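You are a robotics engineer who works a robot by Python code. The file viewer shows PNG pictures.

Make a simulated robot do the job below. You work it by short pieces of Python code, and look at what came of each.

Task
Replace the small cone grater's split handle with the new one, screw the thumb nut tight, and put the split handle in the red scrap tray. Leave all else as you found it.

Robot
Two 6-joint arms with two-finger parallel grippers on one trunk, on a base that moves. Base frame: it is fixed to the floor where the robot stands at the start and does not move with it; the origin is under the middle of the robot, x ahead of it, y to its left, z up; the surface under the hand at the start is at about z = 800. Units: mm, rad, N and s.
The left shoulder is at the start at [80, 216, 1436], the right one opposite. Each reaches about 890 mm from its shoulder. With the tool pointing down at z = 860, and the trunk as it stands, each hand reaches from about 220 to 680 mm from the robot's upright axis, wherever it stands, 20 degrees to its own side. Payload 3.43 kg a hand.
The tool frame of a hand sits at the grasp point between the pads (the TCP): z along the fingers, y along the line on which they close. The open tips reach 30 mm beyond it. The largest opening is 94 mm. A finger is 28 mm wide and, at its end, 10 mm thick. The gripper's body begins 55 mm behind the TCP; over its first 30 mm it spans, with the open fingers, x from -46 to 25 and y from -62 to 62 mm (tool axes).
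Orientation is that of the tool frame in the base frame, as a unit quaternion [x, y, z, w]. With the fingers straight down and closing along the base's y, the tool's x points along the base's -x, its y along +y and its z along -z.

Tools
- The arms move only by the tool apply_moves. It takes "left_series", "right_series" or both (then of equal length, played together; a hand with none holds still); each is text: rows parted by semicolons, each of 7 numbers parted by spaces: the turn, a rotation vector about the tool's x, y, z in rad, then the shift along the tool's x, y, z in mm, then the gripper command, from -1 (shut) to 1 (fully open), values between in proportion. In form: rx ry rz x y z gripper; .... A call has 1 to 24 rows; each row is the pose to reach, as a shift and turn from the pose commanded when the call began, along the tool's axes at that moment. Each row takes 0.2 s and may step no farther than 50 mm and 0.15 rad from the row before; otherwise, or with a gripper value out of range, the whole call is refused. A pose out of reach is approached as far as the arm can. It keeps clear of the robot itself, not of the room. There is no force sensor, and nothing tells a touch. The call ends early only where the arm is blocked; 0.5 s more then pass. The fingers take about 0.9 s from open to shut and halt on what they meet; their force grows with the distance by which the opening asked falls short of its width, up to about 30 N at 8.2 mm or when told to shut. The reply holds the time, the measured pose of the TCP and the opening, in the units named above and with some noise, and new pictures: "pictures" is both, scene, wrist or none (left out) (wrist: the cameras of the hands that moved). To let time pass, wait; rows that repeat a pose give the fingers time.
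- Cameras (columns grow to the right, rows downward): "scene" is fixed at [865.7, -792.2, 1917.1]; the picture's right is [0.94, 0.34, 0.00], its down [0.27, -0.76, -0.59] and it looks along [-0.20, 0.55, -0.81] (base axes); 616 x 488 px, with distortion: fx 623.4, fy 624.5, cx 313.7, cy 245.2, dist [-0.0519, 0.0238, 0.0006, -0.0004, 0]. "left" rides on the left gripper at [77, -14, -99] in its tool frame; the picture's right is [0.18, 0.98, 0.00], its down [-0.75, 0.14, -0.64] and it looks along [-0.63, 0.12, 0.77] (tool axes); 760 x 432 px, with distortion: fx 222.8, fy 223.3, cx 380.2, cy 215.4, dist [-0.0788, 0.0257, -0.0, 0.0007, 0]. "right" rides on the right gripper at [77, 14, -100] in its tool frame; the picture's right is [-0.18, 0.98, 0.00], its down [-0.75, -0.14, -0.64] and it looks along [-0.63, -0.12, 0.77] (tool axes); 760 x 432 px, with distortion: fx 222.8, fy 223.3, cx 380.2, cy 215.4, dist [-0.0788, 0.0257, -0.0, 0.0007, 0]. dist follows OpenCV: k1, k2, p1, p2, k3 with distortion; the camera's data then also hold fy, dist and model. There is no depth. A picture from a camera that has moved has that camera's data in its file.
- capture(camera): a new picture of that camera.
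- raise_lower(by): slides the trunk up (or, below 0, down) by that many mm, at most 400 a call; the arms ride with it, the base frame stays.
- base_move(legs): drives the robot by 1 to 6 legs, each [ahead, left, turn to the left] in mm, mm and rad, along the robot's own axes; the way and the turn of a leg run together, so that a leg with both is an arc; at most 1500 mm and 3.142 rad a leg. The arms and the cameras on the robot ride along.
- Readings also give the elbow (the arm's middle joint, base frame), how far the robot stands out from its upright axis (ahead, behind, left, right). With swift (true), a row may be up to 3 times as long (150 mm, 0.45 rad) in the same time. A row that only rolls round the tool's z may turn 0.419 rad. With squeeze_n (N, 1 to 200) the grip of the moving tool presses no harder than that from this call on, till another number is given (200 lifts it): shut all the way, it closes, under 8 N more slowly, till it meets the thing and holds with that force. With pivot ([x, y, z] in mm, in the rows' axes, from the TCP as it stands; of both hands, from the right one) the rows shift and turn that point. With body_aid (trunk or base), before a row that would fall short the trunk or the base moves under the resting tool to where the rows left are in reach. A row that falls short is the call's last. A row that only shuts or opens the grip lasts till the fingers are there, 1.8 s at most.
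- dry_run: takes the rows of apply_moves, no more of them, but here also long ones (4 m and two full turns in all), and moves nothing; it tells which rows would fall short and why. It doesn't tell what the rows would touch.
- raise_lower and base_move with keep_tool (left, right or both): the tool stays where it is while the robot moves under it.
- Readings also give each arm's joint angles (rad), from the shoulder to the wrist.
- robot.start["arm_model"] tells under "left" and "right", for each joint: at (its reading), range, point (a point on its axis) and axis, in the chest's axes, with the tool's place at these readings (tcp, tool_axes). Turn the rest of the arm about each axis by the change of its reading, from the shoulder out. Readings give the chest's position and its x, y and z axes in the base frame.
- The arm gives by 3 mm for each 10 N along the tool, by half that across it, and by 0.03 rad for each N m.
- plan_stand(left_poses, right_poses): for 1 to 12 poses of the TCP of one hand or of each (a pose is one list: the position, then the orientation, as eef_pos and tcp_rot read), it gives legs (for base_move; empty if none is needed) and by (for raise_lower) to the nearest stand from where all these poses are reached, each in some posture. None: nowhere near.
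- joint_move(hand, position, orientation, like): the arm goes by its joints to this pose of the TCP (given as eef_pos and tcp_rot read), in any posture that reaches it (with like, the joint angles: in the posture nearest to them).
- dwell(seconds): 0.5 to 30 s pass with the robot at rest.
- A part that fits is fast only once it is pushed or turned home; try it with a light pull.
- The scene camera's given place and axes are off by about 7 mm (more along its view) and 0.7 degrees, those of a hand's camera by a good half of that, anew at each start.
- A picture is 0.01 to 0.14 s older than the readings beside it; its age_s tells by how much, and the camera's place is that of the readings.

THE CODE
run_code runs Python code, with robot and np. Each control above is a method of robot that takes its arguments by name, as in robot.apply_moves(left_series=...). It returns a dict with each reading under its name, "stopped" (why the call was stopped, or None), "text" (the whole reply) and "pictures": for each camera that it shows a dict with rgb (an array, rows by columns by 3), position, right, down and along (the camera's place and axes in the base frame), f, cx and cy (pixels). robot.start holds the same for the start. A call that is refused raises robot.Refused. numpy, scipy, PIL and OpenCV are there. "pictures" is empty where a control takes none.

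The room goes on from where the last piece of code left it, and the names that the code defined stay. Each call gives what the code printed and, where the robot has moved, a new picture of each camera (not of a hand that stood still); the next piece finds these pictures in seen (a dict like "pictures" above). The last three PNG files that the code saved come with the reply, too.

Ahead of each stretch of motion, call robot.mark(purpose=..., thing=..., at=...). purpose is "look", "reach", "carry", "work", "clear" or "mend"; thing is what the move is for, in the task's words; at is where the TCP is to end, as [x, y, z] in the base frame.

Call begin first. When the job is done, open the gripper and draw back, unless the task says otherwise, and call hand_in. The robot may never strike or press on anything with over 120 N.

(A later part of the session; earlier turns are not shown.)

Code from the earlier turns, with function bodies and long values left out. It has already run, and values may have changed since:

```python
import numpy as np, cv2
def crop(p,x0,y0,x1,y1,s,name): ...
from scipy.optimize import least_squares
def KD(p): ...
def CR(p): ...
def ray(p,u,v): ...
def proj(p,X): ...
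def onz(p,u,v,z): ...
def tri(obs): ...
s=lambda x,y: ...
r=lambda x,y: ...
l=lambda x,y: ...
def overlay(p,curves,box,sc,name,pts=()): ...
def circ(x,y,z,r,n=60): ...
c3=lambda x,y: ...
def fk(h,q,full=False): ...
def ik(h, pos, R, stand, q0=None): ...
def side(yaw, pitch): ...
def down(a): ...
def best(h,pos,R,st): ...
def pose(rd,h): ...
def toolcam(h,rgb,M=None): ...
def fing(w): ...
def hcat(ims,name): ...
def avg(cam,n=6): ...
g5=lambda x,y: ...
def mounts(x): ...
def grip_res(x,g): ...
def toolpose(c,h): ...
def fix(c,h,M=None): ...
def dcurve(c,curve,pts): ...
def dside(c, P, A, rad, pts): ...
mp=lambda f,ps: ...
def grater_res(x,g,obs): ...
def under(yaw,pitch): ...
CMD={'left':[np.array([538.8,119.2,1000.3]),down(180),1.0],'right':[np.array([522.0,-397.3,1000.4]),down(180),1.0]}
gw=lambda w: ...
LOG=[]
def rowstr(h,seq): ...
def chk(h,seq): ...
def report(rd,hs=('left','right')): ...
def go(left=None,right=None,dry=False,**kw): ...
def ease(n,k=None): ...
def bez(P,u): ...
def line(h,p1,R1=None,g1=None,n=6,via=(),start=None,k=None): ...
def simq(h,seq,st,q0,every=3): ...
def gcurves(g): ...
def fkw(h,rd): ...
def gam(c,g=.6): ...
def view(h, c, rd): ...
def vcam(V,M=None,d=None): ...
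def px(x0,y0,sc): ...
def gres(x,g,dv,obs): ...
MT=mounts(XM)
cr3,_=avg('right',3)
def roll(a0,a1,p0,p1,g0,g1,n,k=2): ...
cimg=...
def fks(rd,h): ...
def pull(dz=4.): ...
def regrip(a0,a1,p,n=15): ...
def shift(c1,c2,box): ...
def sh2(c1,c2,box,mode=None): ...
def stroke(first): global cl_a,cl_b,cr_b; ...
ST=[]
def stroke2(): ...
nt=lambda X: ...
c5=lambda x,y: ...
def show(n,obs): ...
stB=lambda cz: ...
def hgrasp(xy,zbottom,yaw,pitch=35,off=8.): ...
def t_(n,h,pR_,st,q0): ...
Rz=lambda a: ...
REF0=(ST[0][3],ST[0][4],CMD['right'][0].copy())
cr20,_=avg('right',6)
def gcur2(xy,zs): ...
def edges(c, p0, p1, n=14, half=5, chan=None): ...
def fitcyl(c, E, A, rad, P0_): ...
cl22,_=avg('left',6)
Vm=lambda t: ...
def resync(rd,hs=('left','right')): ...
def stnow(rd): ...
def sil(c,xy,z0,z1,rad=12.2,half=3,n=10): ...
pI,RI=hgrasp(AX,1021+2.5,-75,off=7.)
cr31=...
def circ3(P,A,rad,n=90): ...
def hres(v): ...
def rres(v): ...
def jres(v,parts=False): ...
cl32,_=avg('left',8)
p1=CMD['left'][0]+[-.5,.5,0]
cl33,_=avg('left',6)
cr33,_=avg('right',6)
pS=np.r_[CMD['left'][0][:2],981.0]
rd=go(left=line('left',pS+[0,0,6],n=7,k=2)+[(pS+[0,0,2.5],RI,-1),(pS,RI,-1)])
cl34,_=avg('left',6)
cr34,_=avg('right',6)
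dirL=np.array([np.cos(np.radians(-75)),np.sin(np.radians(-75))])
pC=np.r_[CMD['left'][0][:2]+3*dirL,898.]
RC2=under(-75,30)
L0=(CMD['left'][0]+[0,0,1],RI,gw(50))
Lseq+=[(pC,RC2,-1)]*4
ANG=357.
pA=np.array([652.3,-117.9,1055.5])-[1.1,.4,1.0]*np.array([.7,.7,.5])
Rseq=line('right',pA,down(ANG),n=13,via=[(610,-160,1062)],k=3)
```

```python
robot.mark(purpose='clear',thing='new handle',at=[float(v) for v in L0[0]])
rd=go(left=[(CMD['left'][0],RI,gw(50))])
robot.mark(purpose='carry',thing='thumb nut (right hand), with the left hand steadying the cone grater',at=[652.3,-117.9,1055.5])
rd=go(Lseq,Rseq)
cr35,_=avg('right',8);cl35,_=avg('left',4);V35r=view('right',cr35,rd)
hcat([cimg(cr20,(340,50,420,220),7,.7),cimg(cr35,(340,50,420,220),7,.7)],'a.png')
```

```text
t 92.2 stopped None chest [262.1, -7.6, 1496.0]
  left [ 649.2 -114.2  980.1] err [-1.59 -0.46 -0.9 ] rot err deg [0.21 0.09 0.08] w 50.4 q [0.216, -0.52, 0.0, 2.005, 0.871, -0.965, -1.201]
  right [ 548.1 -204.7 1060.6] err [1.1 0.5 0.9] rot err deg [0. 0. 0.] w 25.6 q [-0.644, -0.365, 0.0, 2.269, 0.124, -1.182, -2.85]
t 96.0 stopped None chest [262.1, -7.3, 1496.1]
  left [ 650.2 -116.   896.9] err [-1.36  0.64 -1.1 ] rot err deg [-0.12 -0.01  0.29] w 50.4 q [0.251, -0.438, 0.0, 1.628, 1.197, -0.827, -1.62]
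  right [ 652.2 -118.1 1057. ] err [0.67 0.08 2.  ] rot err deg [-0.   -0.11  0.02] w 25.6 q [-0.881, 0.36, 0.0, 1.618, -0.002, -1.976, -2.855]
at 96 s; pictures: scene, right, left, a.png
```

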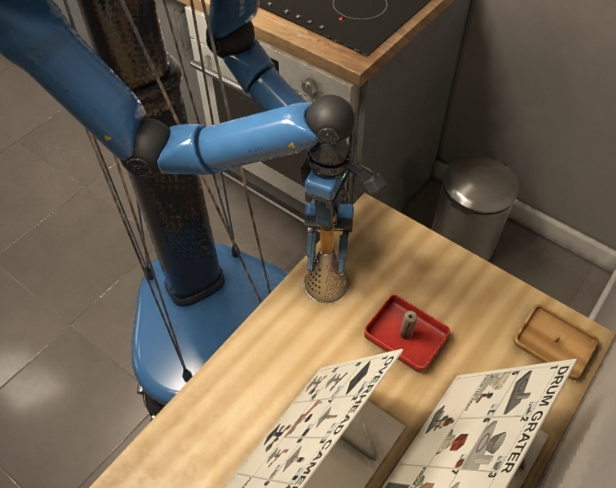

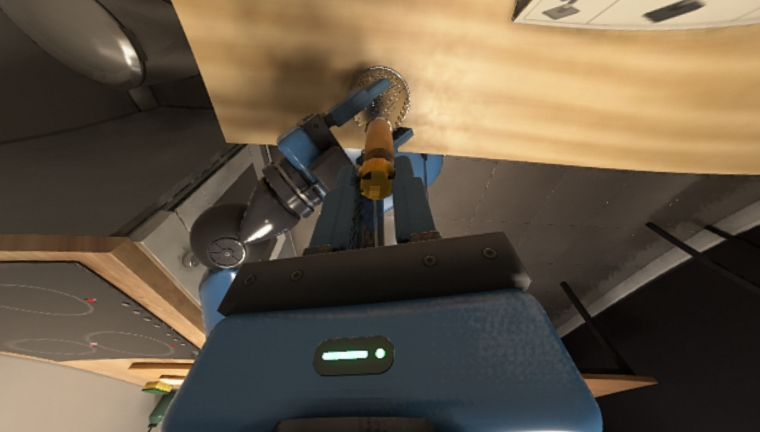

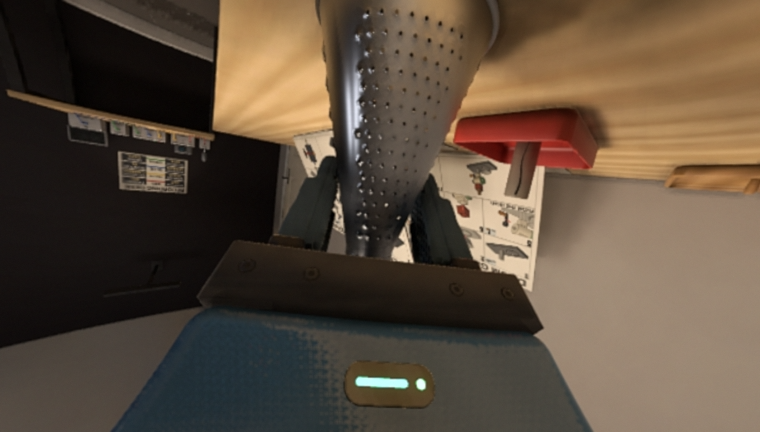

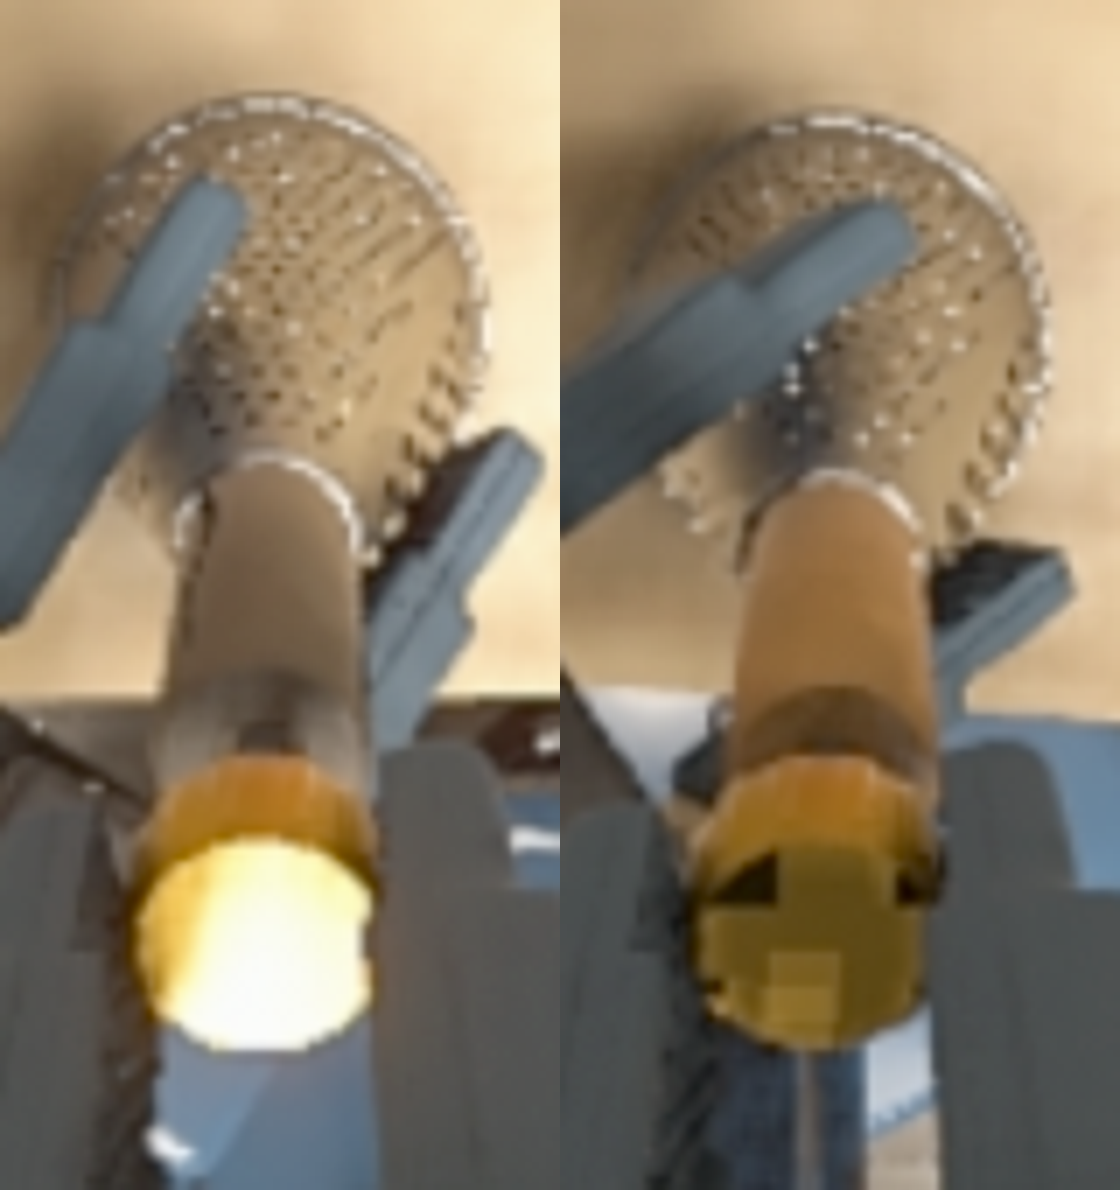

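```python
def arc_edges(c,P,A,rad,a0,a1,n=12,half=2.5):
    from scipy.ndimage import map_coordinates,gaussian_filter
    out=[]
    for a in np.radians(np.linspace(a0,a1,n)):
        q=proj(c,[P+rad*np.array([np.cos(a+e),np.sin(a+e),0]) for e in(-.01,.01)])
        m=q.mean(0);d=(q[1]-q[0])/np.linalg.norm(q[1]-q[0])
        out.append(edges(c,m,m+d*1e-3,1,half)[0])
    return np.array(out)
Zt=np.array([0,0,1.]);q7=px(340,50,7)
def fitg(c,zt,x0,pts):
    tc=toolcam('right',c['rgb'],MT)
    rim=arc_edges(tc,np.r_[x0,zt-802.4],Zt,46.4,-10,110,14,3)
    hs=np.r_[edges(tc,*pts['l'],6,2),edges(tc,*pts['r'],6,2)]
    def f(v):
        A=np.array([v[2],v[3],1.]);P=lambda z:np.r_[v[:2]+v[2:4]*(1005-z),zt-z]
        return np.r_[dcurve(tc,circ3(P(802.4),A,46.4),rim)/.4,dcurve(tc,circ3(P(926.8),A,13.7),pts['col'])/.5,dcurve(tc,circ3(P(998.5),A,12.2),pts['top'])/.6,dside(tc,P(960),A,12.4,hs)/.6,v[2:4]/.01]
    s_=least_squares(f,np.r_[x0,0,0],x_scale=[1,1,.01,.01],loss='soft_l1');v=s_.x
    print('stud in tool xy',v[:2],'tilt',np.degrees(v[2:]),round(s_.fun.std(),2))
    P=lambda z:np.r_[v[:2]+v[2:4]*(1005-z),zt-z];A=np.array([v[2],v[3],1.])
    return v,overlay(gam(tc,.7),[circ3(P(802.4),A,46.4),circ3(P(926.8),A,13.7),circ3(P(998.5),A,12.2)],(340,50,420,220),7,'t.png')
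r7=lambda x,y:q7(x-560,y)
vA,iA=fitg(cr20,1056.4,np.array([0.,0]),dict(l=(q7(176,590),q7(168,660)),r=(q7(360,560),q7(367,660)),col=mp(q7,[(268,450),(220,465),(182,505),(320,465),(355,505)]),top=mp(q7,[(270,668),(220,680),(320,682)])))
vB,iB=fitg(cr35,1057.,np.array([-2.,.5]),dict(l=(r7(745,590),r7(736,680)),r=(r7(925,580),r7(936,680)),col=mp(r7,[(832,466),(785,482),(748,522),(882,480),(918,522)]),top=mp(r7,[(835,685),(785,697),(885,698),(755,725),(915,728)])))
hcat([iA,iB],'a.png');print('shift',vB[:2]-vA[:2],'world',CMD['right'][1][:2,:2]@(vB[:2]-vA[:2]))
print('nut in hand',sh2(cr20,cr35,(360,156,392,168)))
```

```text
stud in tool xy [0.47 0.68] tilt [-0.43 -0.72] 1.68
stud in tool xy [-2.47  1.32] tilt [ 0.01 -0.88] 1.69
shift [-2.94  0.64] world [-2.97 -0.48]
nut in hand (array([-0.27,  0.14]), 0.683)
at 96 s; pictures: t.png, a.png
```

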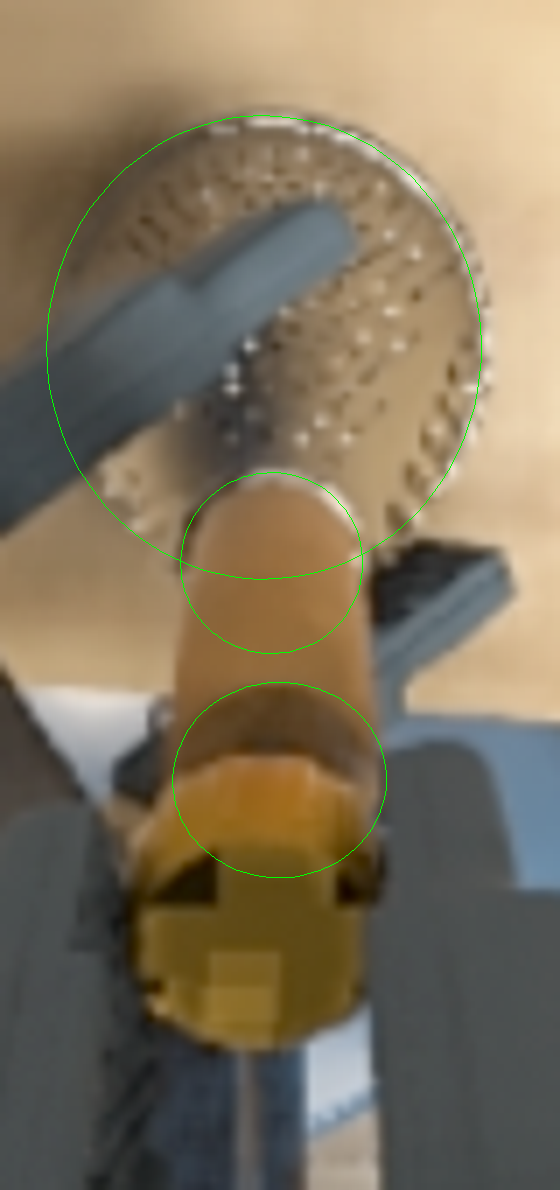

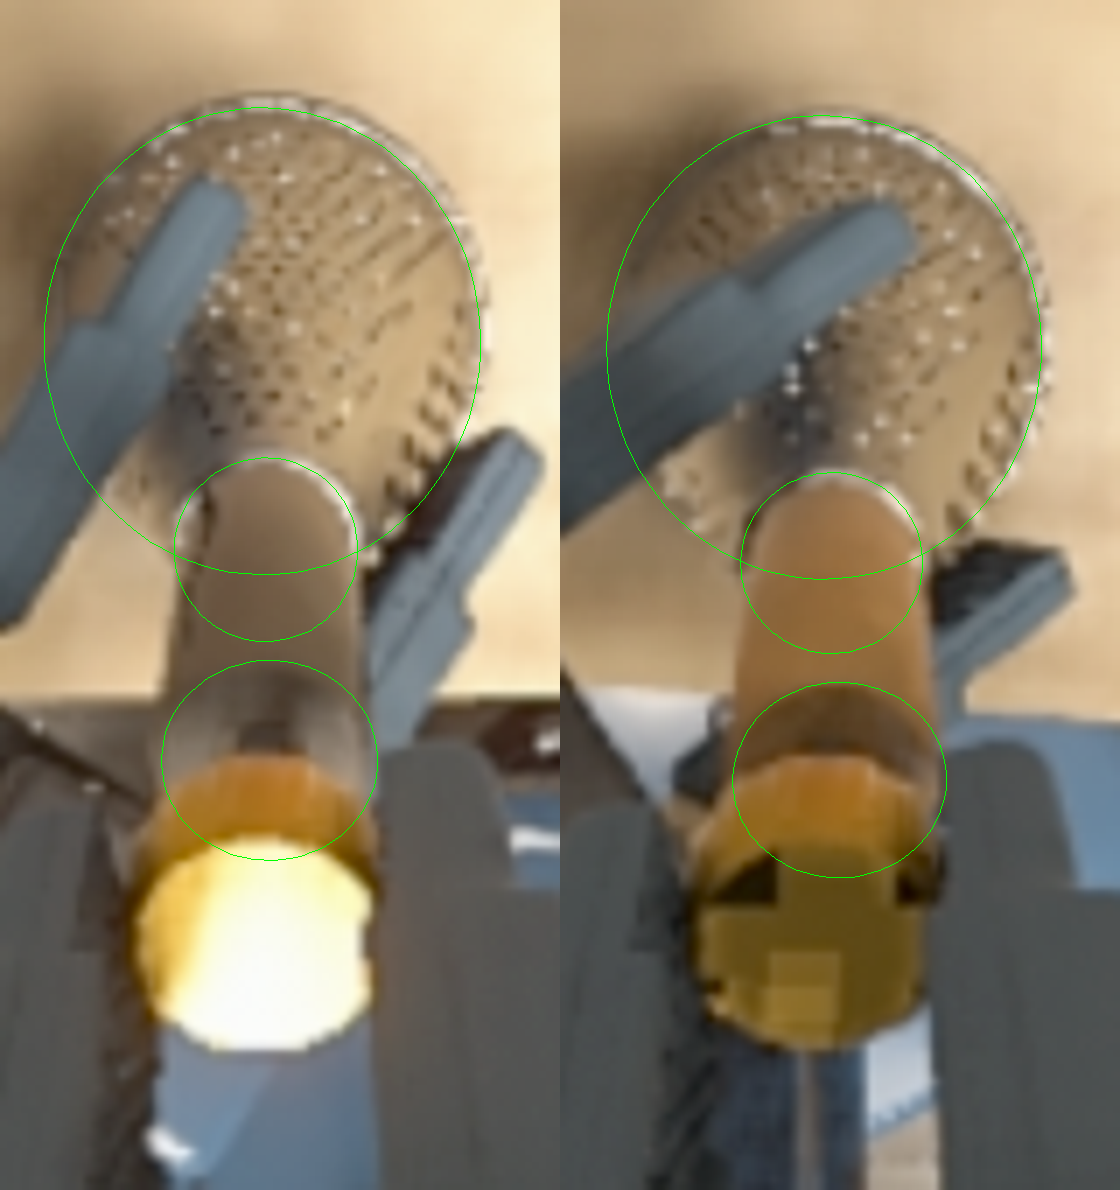

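```python
pB=CMD['right'][0]+[-2.45,-.6,-13.5]
rd=go(right=line('right',pB,n=4,k=1))
cr36,_=avg('right',8);cl36,_=avg('left',4)
hcat([cimg(REF0[0],(340,50,420,220),7,.7),cimg(cr36,(340,50,420,220),7,.7)],'a.png')
print(fks(rd,'right'))
```

```text
t 97.1 stopped None chest [262.1, -7.3, 1496.1]
  left [ 650.2 -116.   896.9] err [-1.36  0.64 -1.1 ] rot err deg [-0.12 -0.01  0.29] w 50.4 q [0.251, -0.438, 0.0, 1.628, 1.197, -0.827, -1.62]
  right [ 650.3 -117.1 1042.2] err [1.22 1.68 0.7 ] rot err deg [-0.01 -0.23  0.02] w 25.6 q [-0.883, 0.344, 0.0, 1.595, -0.002, -1.936, -2.855]
[ 650.2  -118.28 1042.39]
at 97 s; pictures: scene, right, a.png
```

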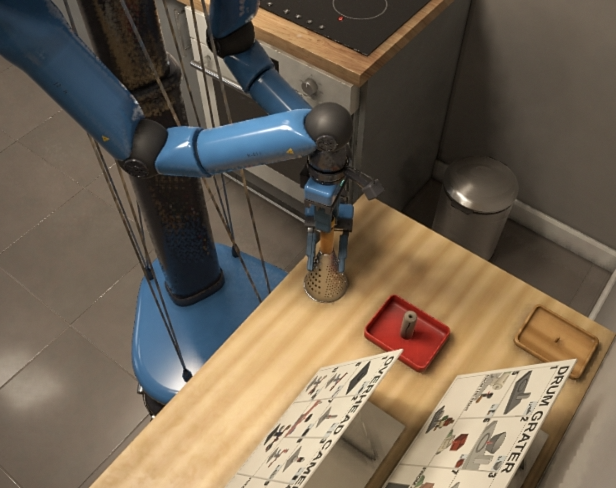

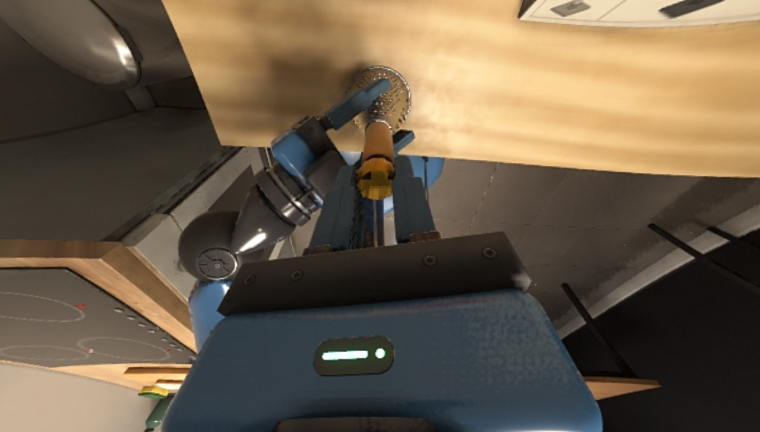

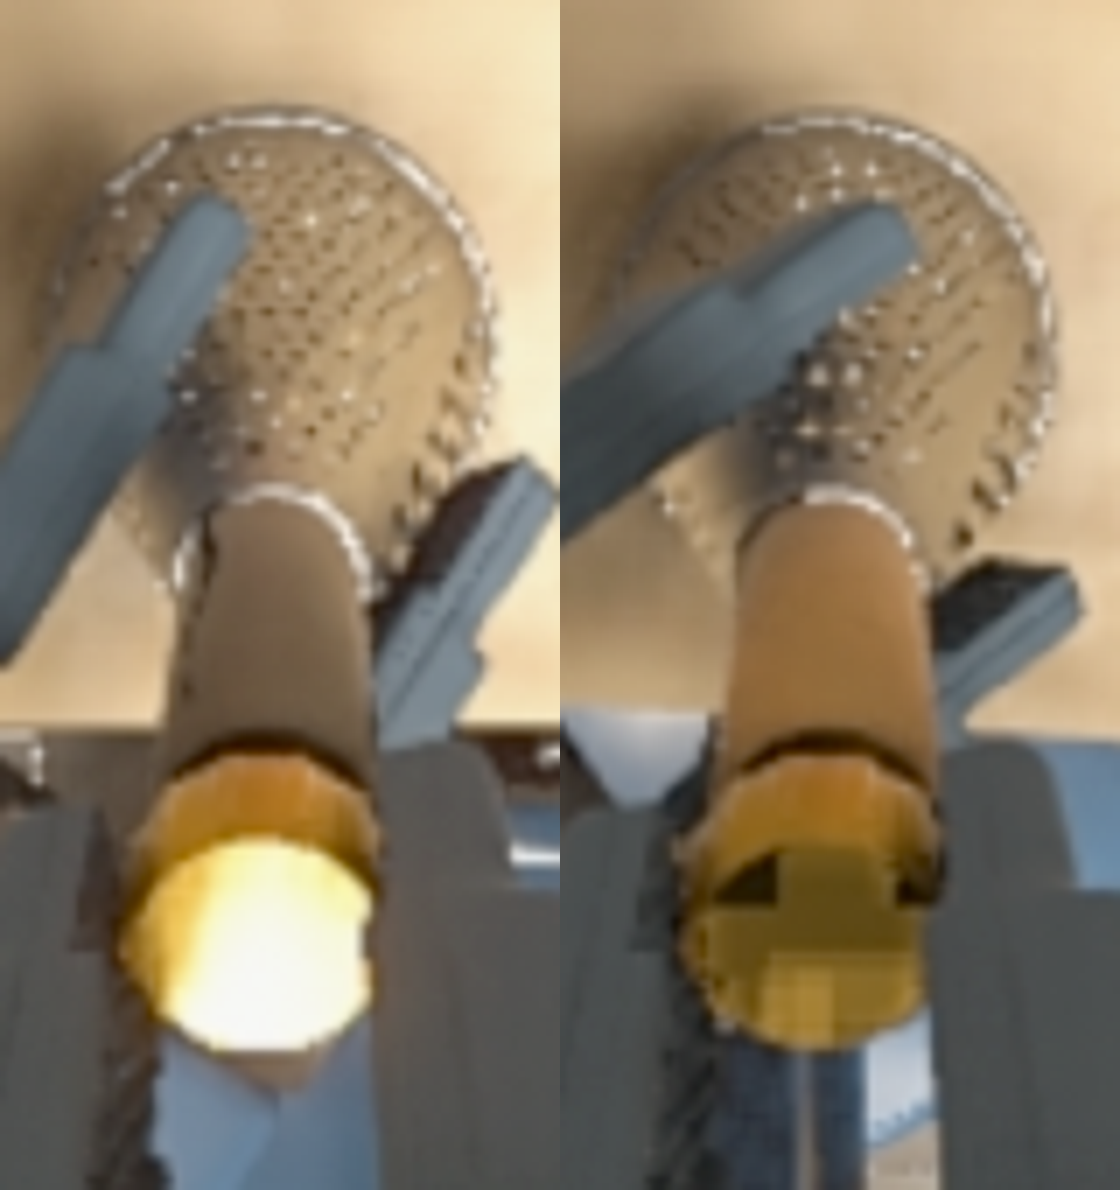

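```python
pR=np.r_[CMD['right'][0][:2],1034.0]
rd=go(right=[(np.r_[pR[:2],z],down(357),-1) for z in(1039,1036.5,1034.0)])
cr37,_=avg('right',6);cl37,_=avg('left',4);print('R',fks(rd,'right'),'L',fks(rd,'left'))
print('tray',sh2(cl36,cl37,(460,105,600,175)),'cone',sh2(cl36,cl37,(350,20,460,150)))
hcat([cimg(ST[0][1],(340,100,420,220),7,.7),cimg(cr36,(340,100,420,220),7,.7),cimg(cr37,(340,100,420,220),7,.7)],'a.png')
```

```text
t 97.9 stopped None chest [261.7, -7.1, 1496.2]
  left [ 649.9 -116.   897. ] err [-1.66  0.64 -1.  ] rot err deg [-0.06  0.07  0.26] w 50.4 q [0.251, -0.436, 0.0, 1.627, 1.199, -0.829, -1.62]
  right [ 649.3 -118.6 1036.3] err [0.22 0.18 2.3 ] rot err deg [-0.01 -0.23  0.14] w 25.6 q [-0.881, 0.337, 0.0, 1.585, 0.0, -1.918, -2.855]
R [ 649.3  -118.85 1036.25] L [ 650.24 -117.12  897.95]
tray (array([0.3 , 0.07]), 0.999) cone (array([ 0.16, -0.02]), 0.995)
at 98 s; pictures: scene, right, a.png
```

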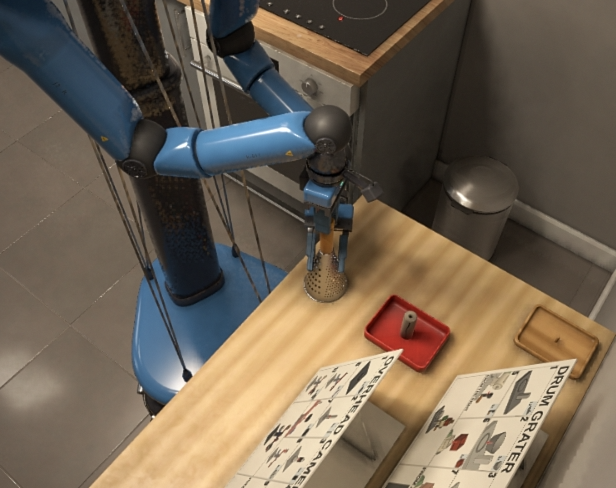

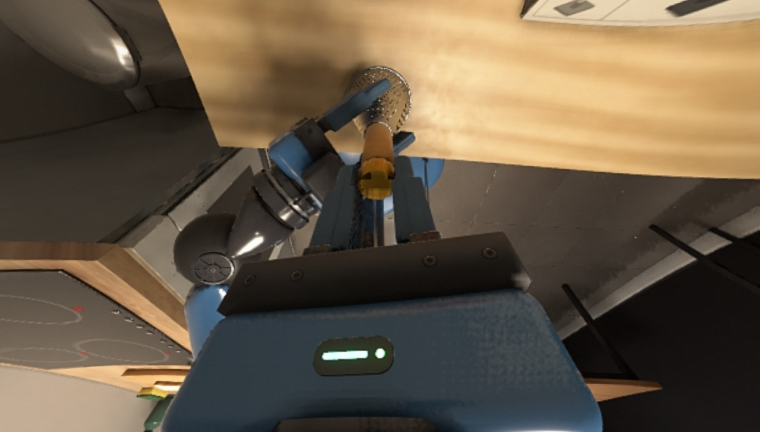

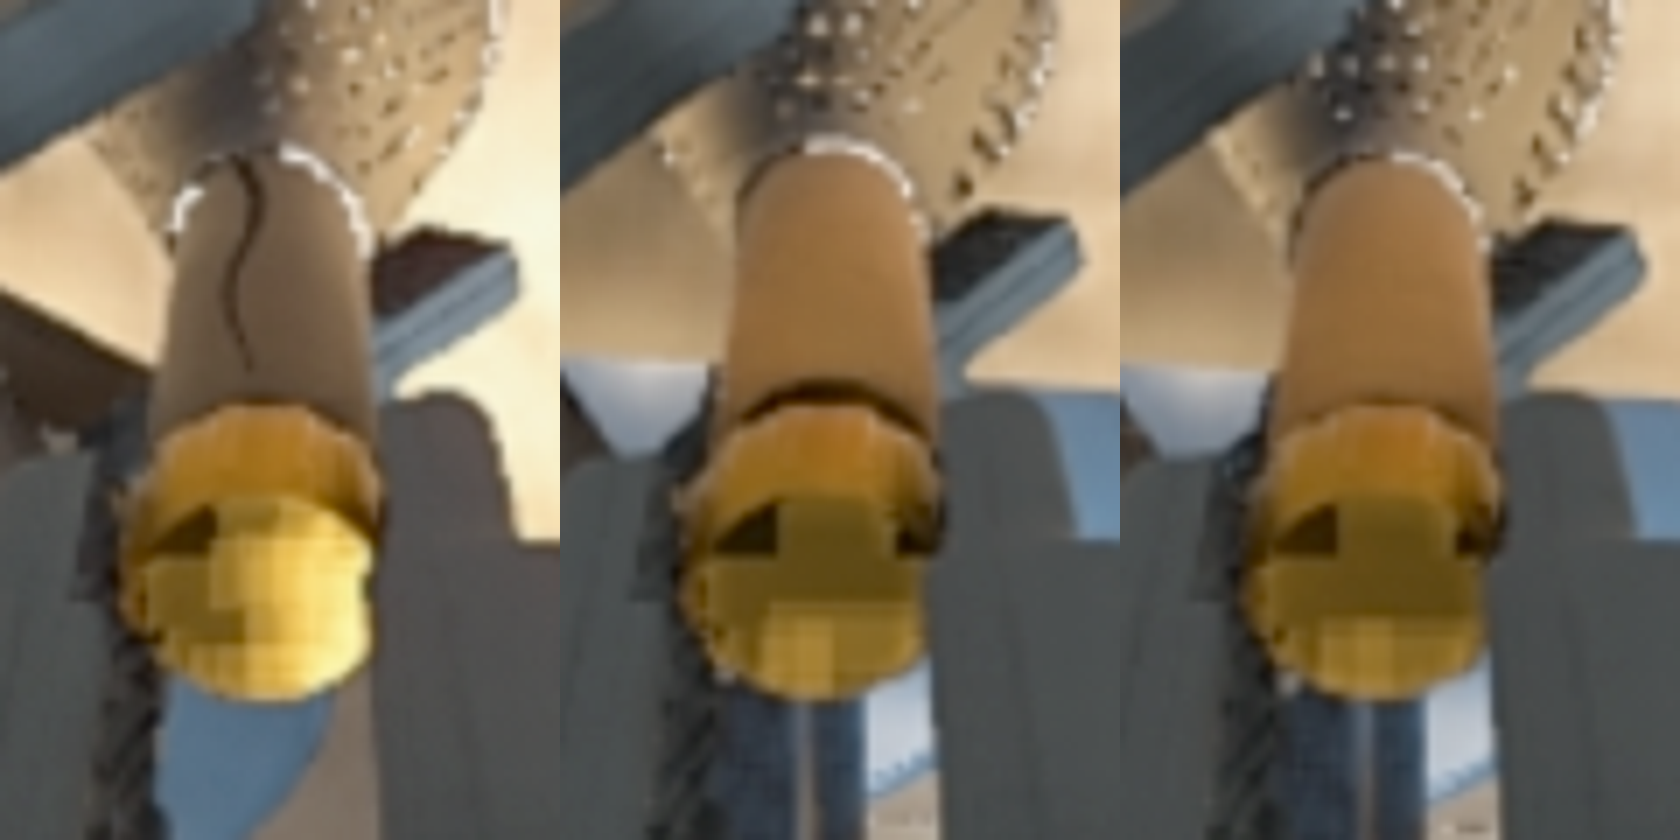

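```python
robot.mark(purpose='work',thing='thumb nut',at=[649.3,-118.6,1032.])
pR=pR+[0,0,-2]
rd=go(right=[(pR,down(357),-1)]+roll(357,27,pR,pR,-1,-1,16,1))
cr38,_=avg('right',6);cl38,_=avg('left',4);print('R',fks(rd,'right'),'L',fks(rd,'left'))
print('tray',sh2(cl37,cl38,(460,105,600,175)),'cone',sh2(cl37,cl38,(350,20,460,150)))
hcat([cimg(cr37,(340,100,420,220),7,.7),cimg(cr38,(340,100,420,220),7,.7)],'a.png')
```

```text
t 101.7 stopped None chest [260.6, -7.1, 1496.2]
  left [ 650.  -115.9  897. ] err [-1.56  0.74 -1.  ] rot err deg [-0.04  0.23 -0.12] w 50.4 q [0.255, -0.435, 0.0, 1.627, 1.196, -0.833, -1.618]
  right [ 649.3 -119.3 1035.6] err [ 0.22 -0.52  3.6 ] rot err deg [-0.03  0.11 -0.04] w 25.6 q [-0.88, 0.344, 0.0, 1.573, 0.0, -1.918, 2.902]
R [ 650.1  -118.91 1035.99] L [ 650.06 -116.58  898.06]
tray (array([-0.03,  0.29]), 0.998) cone (array([-0.05, -0.09]), 0.995)
at 102 s; pictures: scene, right, a.png
```

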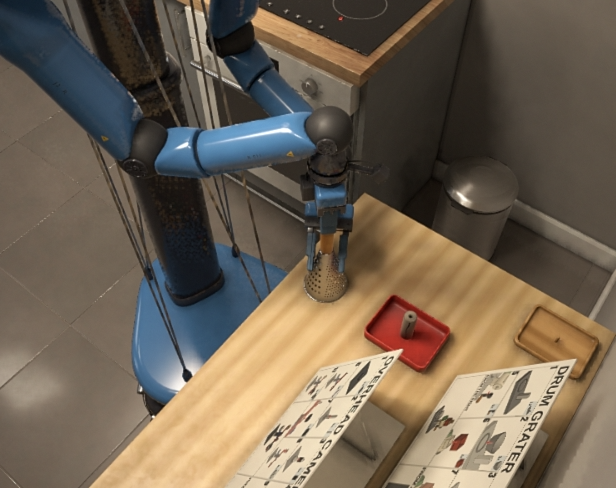

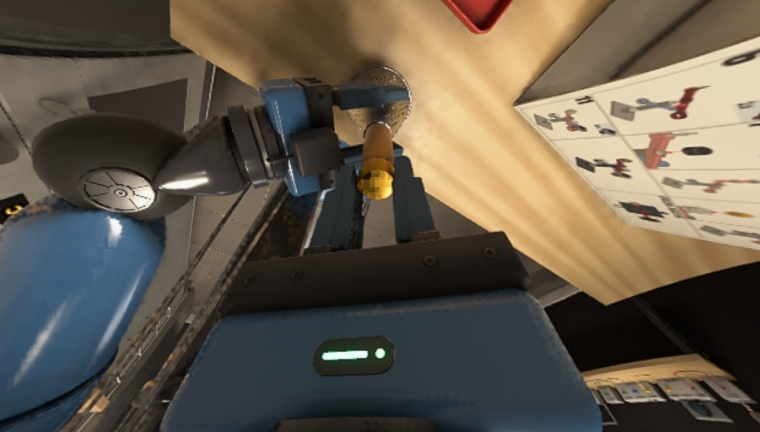

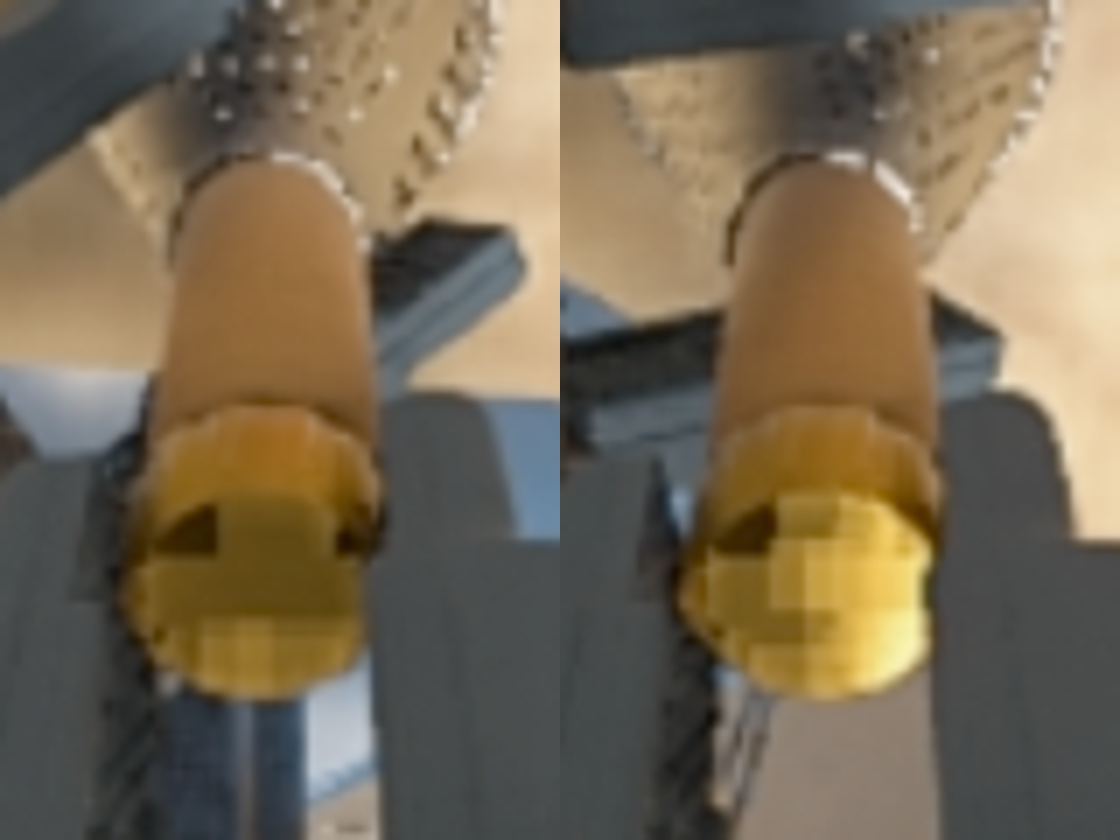

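```python
rd=go(right=[(np.r_[pR[:2],z],down(27),-1) for z in(1036,1039.5)])
cr39,_=avg('right',6);cl39,_=avg('left',4);print('R',fks(rd,'right'),'L',fks(rd,'left'))
print('tray',sh2(cl38,cl39,(460,105,600,175)),'collar',sh2(cr38,cr39,(362,116,396,135)))
hcat([cimg(cr38,(340,100,420,220),7,.7),cimg(cr39,(340,100,420,220),7,.7)],'a.png')
```

```text
t 102.3 stopped None chest [263.4, -6.1, 1495.7]
  left [ 649.5 -116.5  899. ] err [-2.06  0.14  1.  ] rot err deg [-0.03  0.18  0.1 ] w 50.4 q [0.253, -0.438, 0.0, 1.634, 1.196, -0.833, -1.614]
  right [ 650.4 -118.3 1036.8] err [ 1.32  0.48 -2.7 ] rot err deg [-0.05  0.22 -0.04] w 25.6 q [-0.881, 0.342, 0.0, 1.58, -0.002, -1.925, 2.904]
R [ 651.02 -118.07 1036.32] L [ 651.77 -115.85  899.06]
tray (array([ 0.13, -1.02]), 0.995) collar (array([-0.07,  0.  ]), 0.995)
at 102 s; pictures: scene, a.png
```

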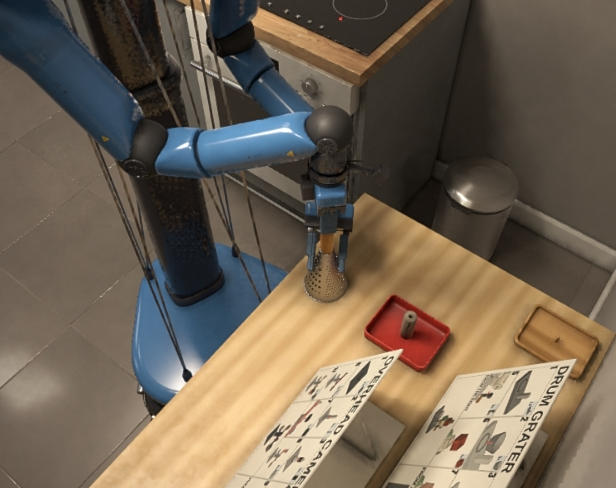

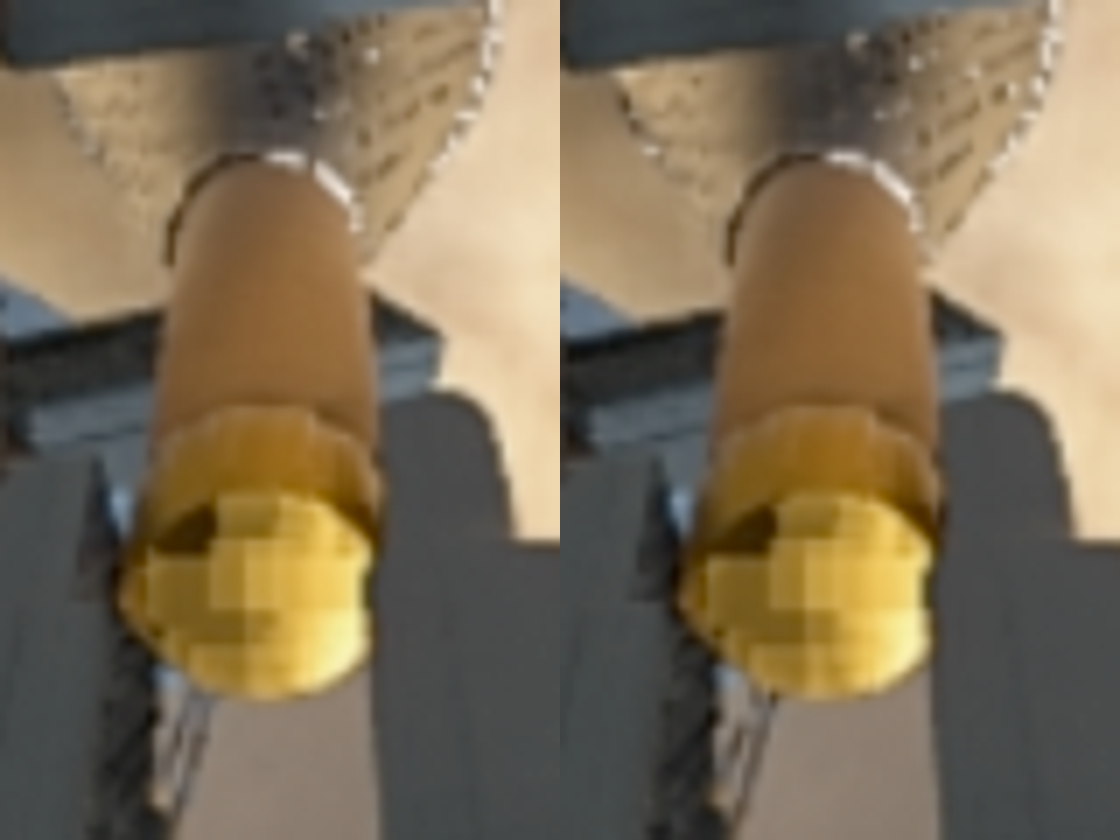

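```python
TOT=330;HIST=[]
def torque(la,lb,rd):
    a=sh2(la,lb,(460,105,600,175));b=sh2(la,lb,(350,20,460,150))
    print('  total',TOT,'tray',a,'cone',b,'R',fks(rd,'right'))
    return a is None or b is None or abs(a[0][0])>1.5 or abs(b[0][0])>1.5
def cw(z,a1=27,n=16):
    global pR,TOT
    a0=float(np.degrees(np.arctan2(CMD['right'][1][1,0],CMD['right'][1][0,0])))
    pR=np.r_[pR[:2],z]
    rd=regrip(a0,357,pR);la,_=avg('left',3);ra,_=avg('right',4)
    if rd['stopped'] is not None or not 24<rd['right_gripper_width']<27: return rd,True
    rd=go(right=roll(357,a1,pR,pR,-1,-1,n,1));TOT+=357-a1
    lb,_=avg('left',3);rb,_=avg('right',4);HIST.append((la,ra,lb,rb,rd))
    return rd,torque(la,lb,rd)
rd,tq=cw(1034.)
if not tq: rd,tq=cw(1033.)
hcat([cimg(c,(340,100,420,220),5,.7) for H in HIST for c in(H[1],H[3])],'a.png')
```

```text
t 107.2 stopped None chest [263.0, -5.9, 1495.8]
  left [ 650.7 -116.4  897.2] err [-0.86  0.24 -0.8 ] rot err deg [ 0.03  0.06 -0.12] w 50.4 q [0.253, -0.436, 0.0, 1.628, 1.199, -0.829, -1.621]
  right [ 651.9 -119.6 1035.7] err [ 2.82 -0.82  1.7 ] rot err deg [-0.11  0.23  0.02] w 25.5 q [-0.881, 0.346, 0.0, 1.569, -0.002, -1.92, -2.855]
t 110.8 stopped None chest [262.9, -5.8, 1495.8]
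  left [ 650.3 -116.4  897.3] err [-1.26  0.24 -0.7 ] rot err deg [-0.02  0.09 -0.04] w 50.4 q [0.251, -0.438, 0.0, 1.63, 1.196, -0.829, -1.62]
  right [ 649.6 -118.4 1034.1] err [0.52 0.38 0.1 ] rot err deg [-0.22 -0.05 -0.18] w 25.7 q [-0.881, 0.342, 0.0, 1.573, -0.003, -1.915, 2.908]
  total 660 tray (array([0.46, 0.09]), 0.998) cone (array([ 0.03, -0.17]), 0.994) R [ 651.85 -117.79 1034.36]
t 115.7 stopped None chest [262.9, -6.0, 1495.8]
  left [ 650.6 -116.   897.3] err [-0.96  0.64 -0.7 ] rot err deg [-0.01  0.04  0.18] w 50.4 q [0.255, -0.438, 0.0, 1.63, 1.197, -0.831, -1.62]
  right [ 650.6 -117.1 1033.7] err [1.52 1.68 0.7 ] rot err deg [-0.11  0.   -0.09] w 25.7 q [-0.883, 0.339, 0.0, 1.574, -0.002, -1.911, -2.852]
t 119.9 stopped None chest [263.2, -6.1, 1495.8]
  left [ 651.9 -117.1  898.9] err [ 0.34 -0.46  0.9 ] rot err deg [-0.09  0.1   0.13] w 50.3 q [0.253, -0.438, 0.0, 1.634, 1.194, -0.831, -1.614]
  right [ 650.4 -118.8 1033. ] err [ 1.32 -0.02  0.  ] rot err deg [-0.17 -0.28 -0.07] w 25.4 q [-0.883, 0.337, 0.0, 1.578, -0.003, -1.909, 2.908]
  total 990 tray (array([ 0.25, -0.84]), 0.994) cone (array([ 0.13, -0.36]), 0.99) R [ 651.39 -117.23 1033.48]
at 120 s; pictures: scene, right, a.png
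```

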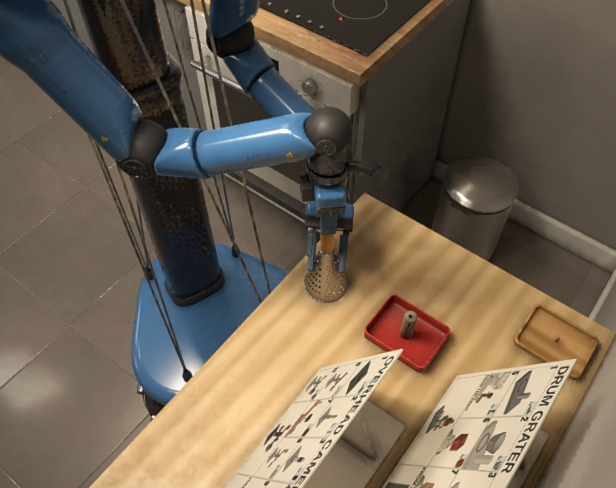

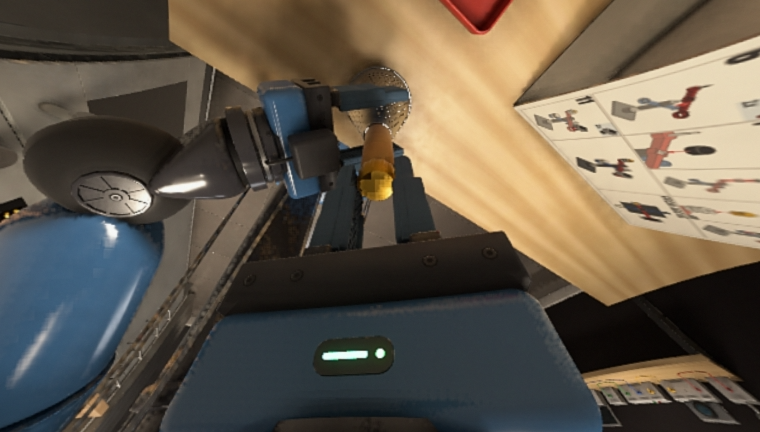

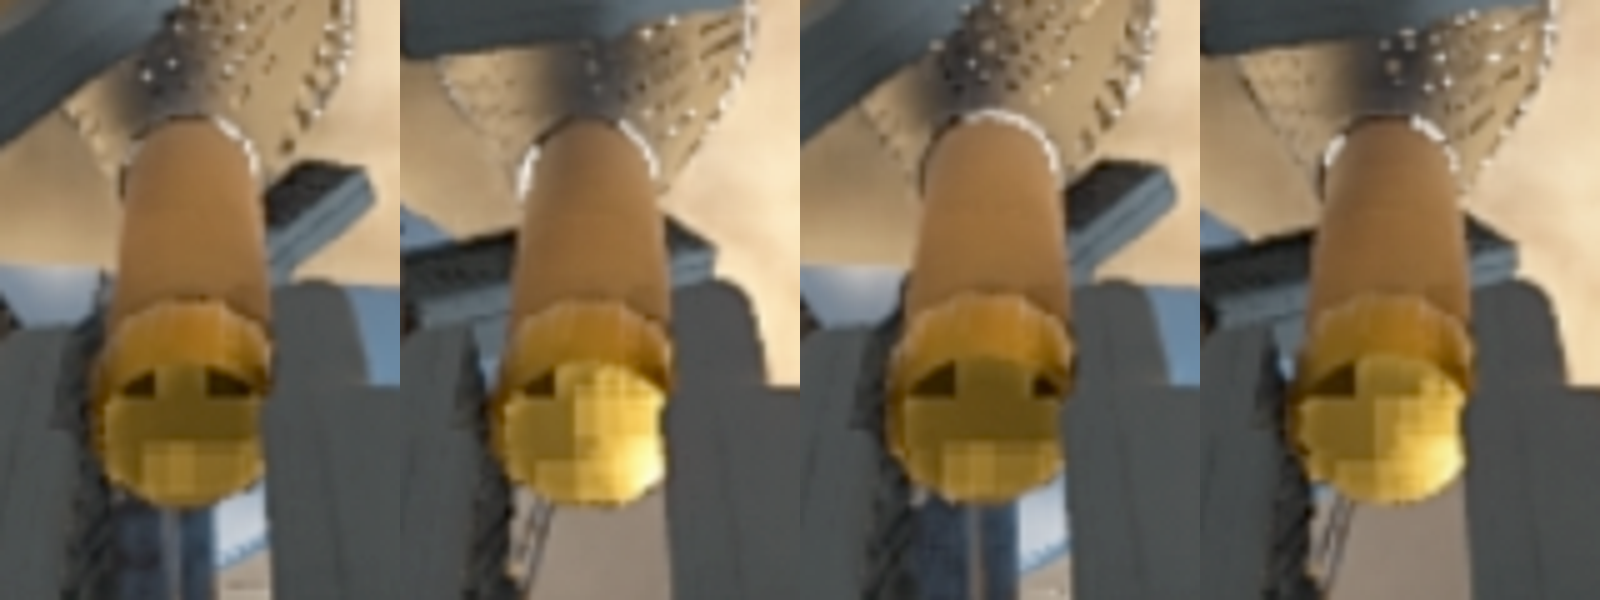

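```python
rd,tq=cw(1031.5)
print(tq)
hcat([cimg(c,(340,100,420,220),6,.7) for c in(cr3,HIST[-1][1],HIST[-1][3])],'a.png')
```

```text
t 125.2 stopped None chest [262.9, -5.9, 1495.8]
  left [ 651.1 -116.2  897.7] err [-0.46  0.44 -0.3 ] rot err deg [-0.09  0.1   0.13] w 50.3 q [0.255, -0.436, 0.0, 1.628, 1.199, -0.831, -1.62]
  right [ 650.8 -118.2 1035.4] err [1.72 0.58 3.9 ] rot err deg [-0.23  0.01  0.02] w 25.4 q [-0.883, 0.342, 0.0, 1.571, -0.002, -1.915, -2.855]
t 128.8 stopped None chest [261.2, -7.2, 1496.6]
  left [ 650.7 -116.2  897.8] err [-0.86  0.44 -0.2 ] rot err deg [0.02 0.14 0.02] w 50.3 q [0.253, -0.436, 0.0, 1.628, 1.197, -0.831, -1.618]
  right [ 649.7 -119.6 1033. ] err [ 0.62 -0.82  1.5 ] rot err deg [-0.11 -0.03 -0.18] w 25.4 q [-0.881, 0.34, 0.0, 1.571, -0.002, -1.911, 2.908]
  total 1320 tray (array([0.27, 0.14]), 0.999) cone (array([-0.  , -0.06]), 0.997) R [ 649.79 -119.09 1033.66]
False
at 129 s; pictures: scene, a.png
```

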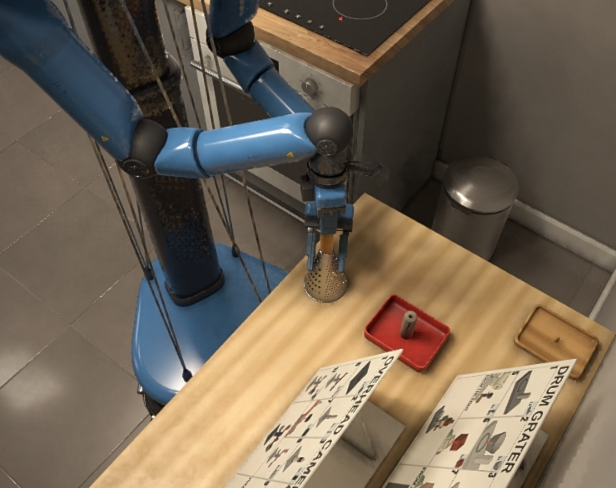

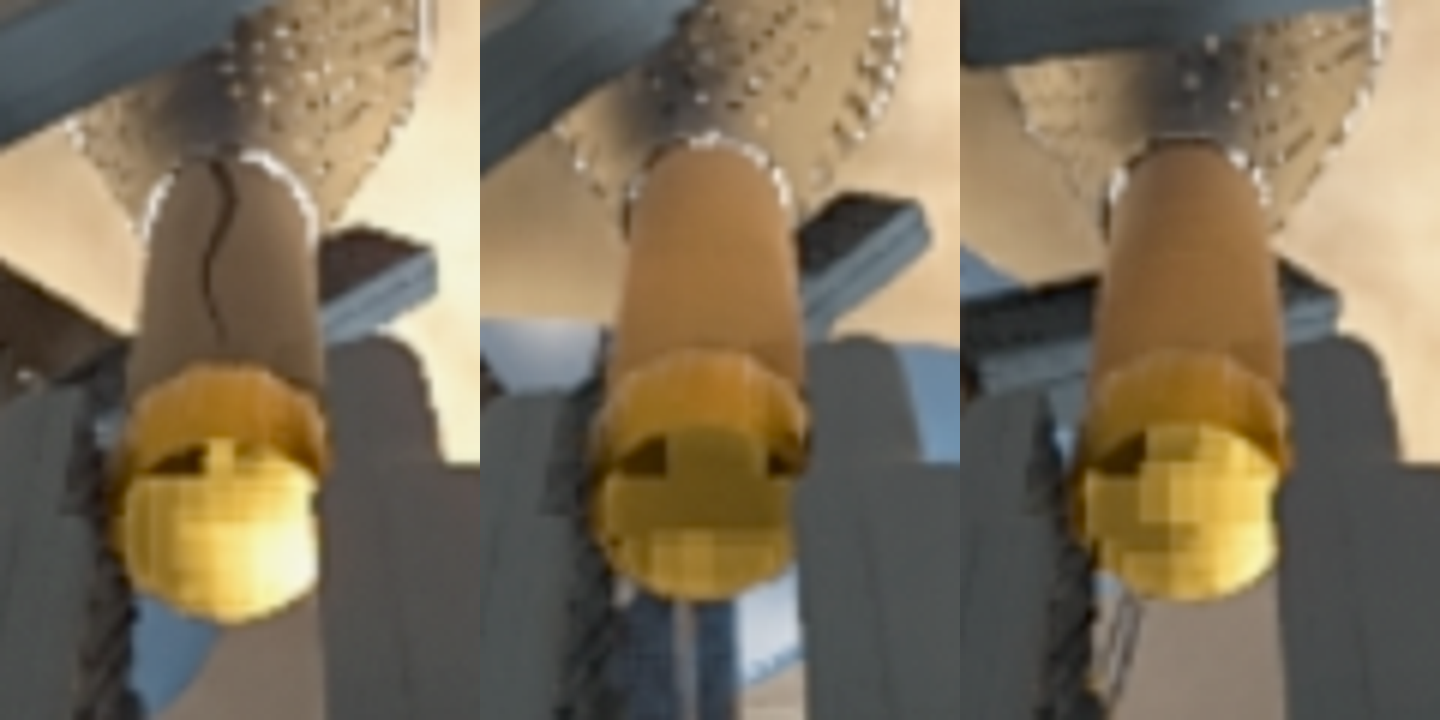

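```python
p0=CMD['right'][0].copy();pR=np.r_[pR[:2],1029.8]
rd=go(right=[(p0,down(27),gw(40)),(pR,down(27),gw(40))]+roll(27,357,pR,pR,gw(40),gw(40),15,1)+[(pR,down(357),-1)])
la,_=avg('left',4);ra,_=avg('right',4);print(fks(rd,'right'))
ANG=357.;STEP=[]
def step(da,n):
    global ANG,TOT
    rd=go(right=roll(ANG,ANG-da,pR,pR,-1,-1,n,1));ANG-=da;TOT+=da
    lb,_=avg('left',4);rb,_=avg('right',4);STEP.append((lb,rb,rd));return rd,torque(la,lb,rd)
if 24<rd['right_gripper_width']<26.8:
    rd,tq=step(90,5)
    if not tq: rd,tq=step(45,3)
    hcat([cimg(c,(340,100,420,220),6,.7) for c in[ra]+[q[1] for q in STEP]],'a.png')
```

```text
t 134.1 stopped None chest [261.3, -7.2, 1496.6]
  left [ 650.8 -116.2  897.8] err [-0.76  0.44 -0.2 ] rot err deg [-0.1   0.16 -0.09] w 50.3 q [0.255, -0.436, 0.0, 1.628, 1.199, -0.831, -1.62]
  right [ 650.7 -118.5 1029.1] err [ 1.62  0.28 -0.7 ] rot err deg [-0.   -0.11  0.14] w 25.4 q [-0.881, 0.337, 0.0, 1.566, 0.0, -1.901, -2.859]
[ 649.78 -118.73 1030.68]
t 135.5 stopped None chest [261.6, -7.3, 1496.5]
  left [ 650.8 -116.7  898.1] err [-0.76 -0.06  0.1 ] rot err deg [-0.15 -0.   -0.19] w 50.3 q [0.253, -0.436, 0.0, 1.63, 1.197, -0.833, -1.621]
  right [ 651.8 -119.2 1030.1] err [ 2.72 -0.42  0.3 ] rot err deg [ 0.16 -0.17 -0.08] w 25.4 q [-0.878, 0.337, 0.0, 1.567, 0.003, -1.901, -1.286]
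  total 1410 tray (array([ 1.13, -0.65]), 0.994) cone (array([-0.02,  0.22]), 0.986) R [ 650.33 -119.73 1030.78]
t 136.4 stopped None chest [261.3, -7.4, 1496.6]
  left [ 650.8 -116.5  898. ] err [-0.76  0.14  0.  ] rot err deg [-0.24 -0.13 -0.21] w 50.3 q [0.257, -0.436, 0.0, 1.627, 1.201, -0.838, -1.628]
  right [ 651.9 -118.7 1029.9] err [2.82 0.08 0.1 ] rot err deg [ 0.04 -0.11  0.2 ] w 25.4 q [-0.88, 0.339, 0.0, 1.564, 0.002, -1.901, -0.504]
  total 1455 tray (array([ 1.55, -0.91]), 0.994) cone (array([0.01, 0.17]), 0.988) R [ 650.47 -118.99 1030.98]
at 136 s; pictures: scene, right, a.png
```

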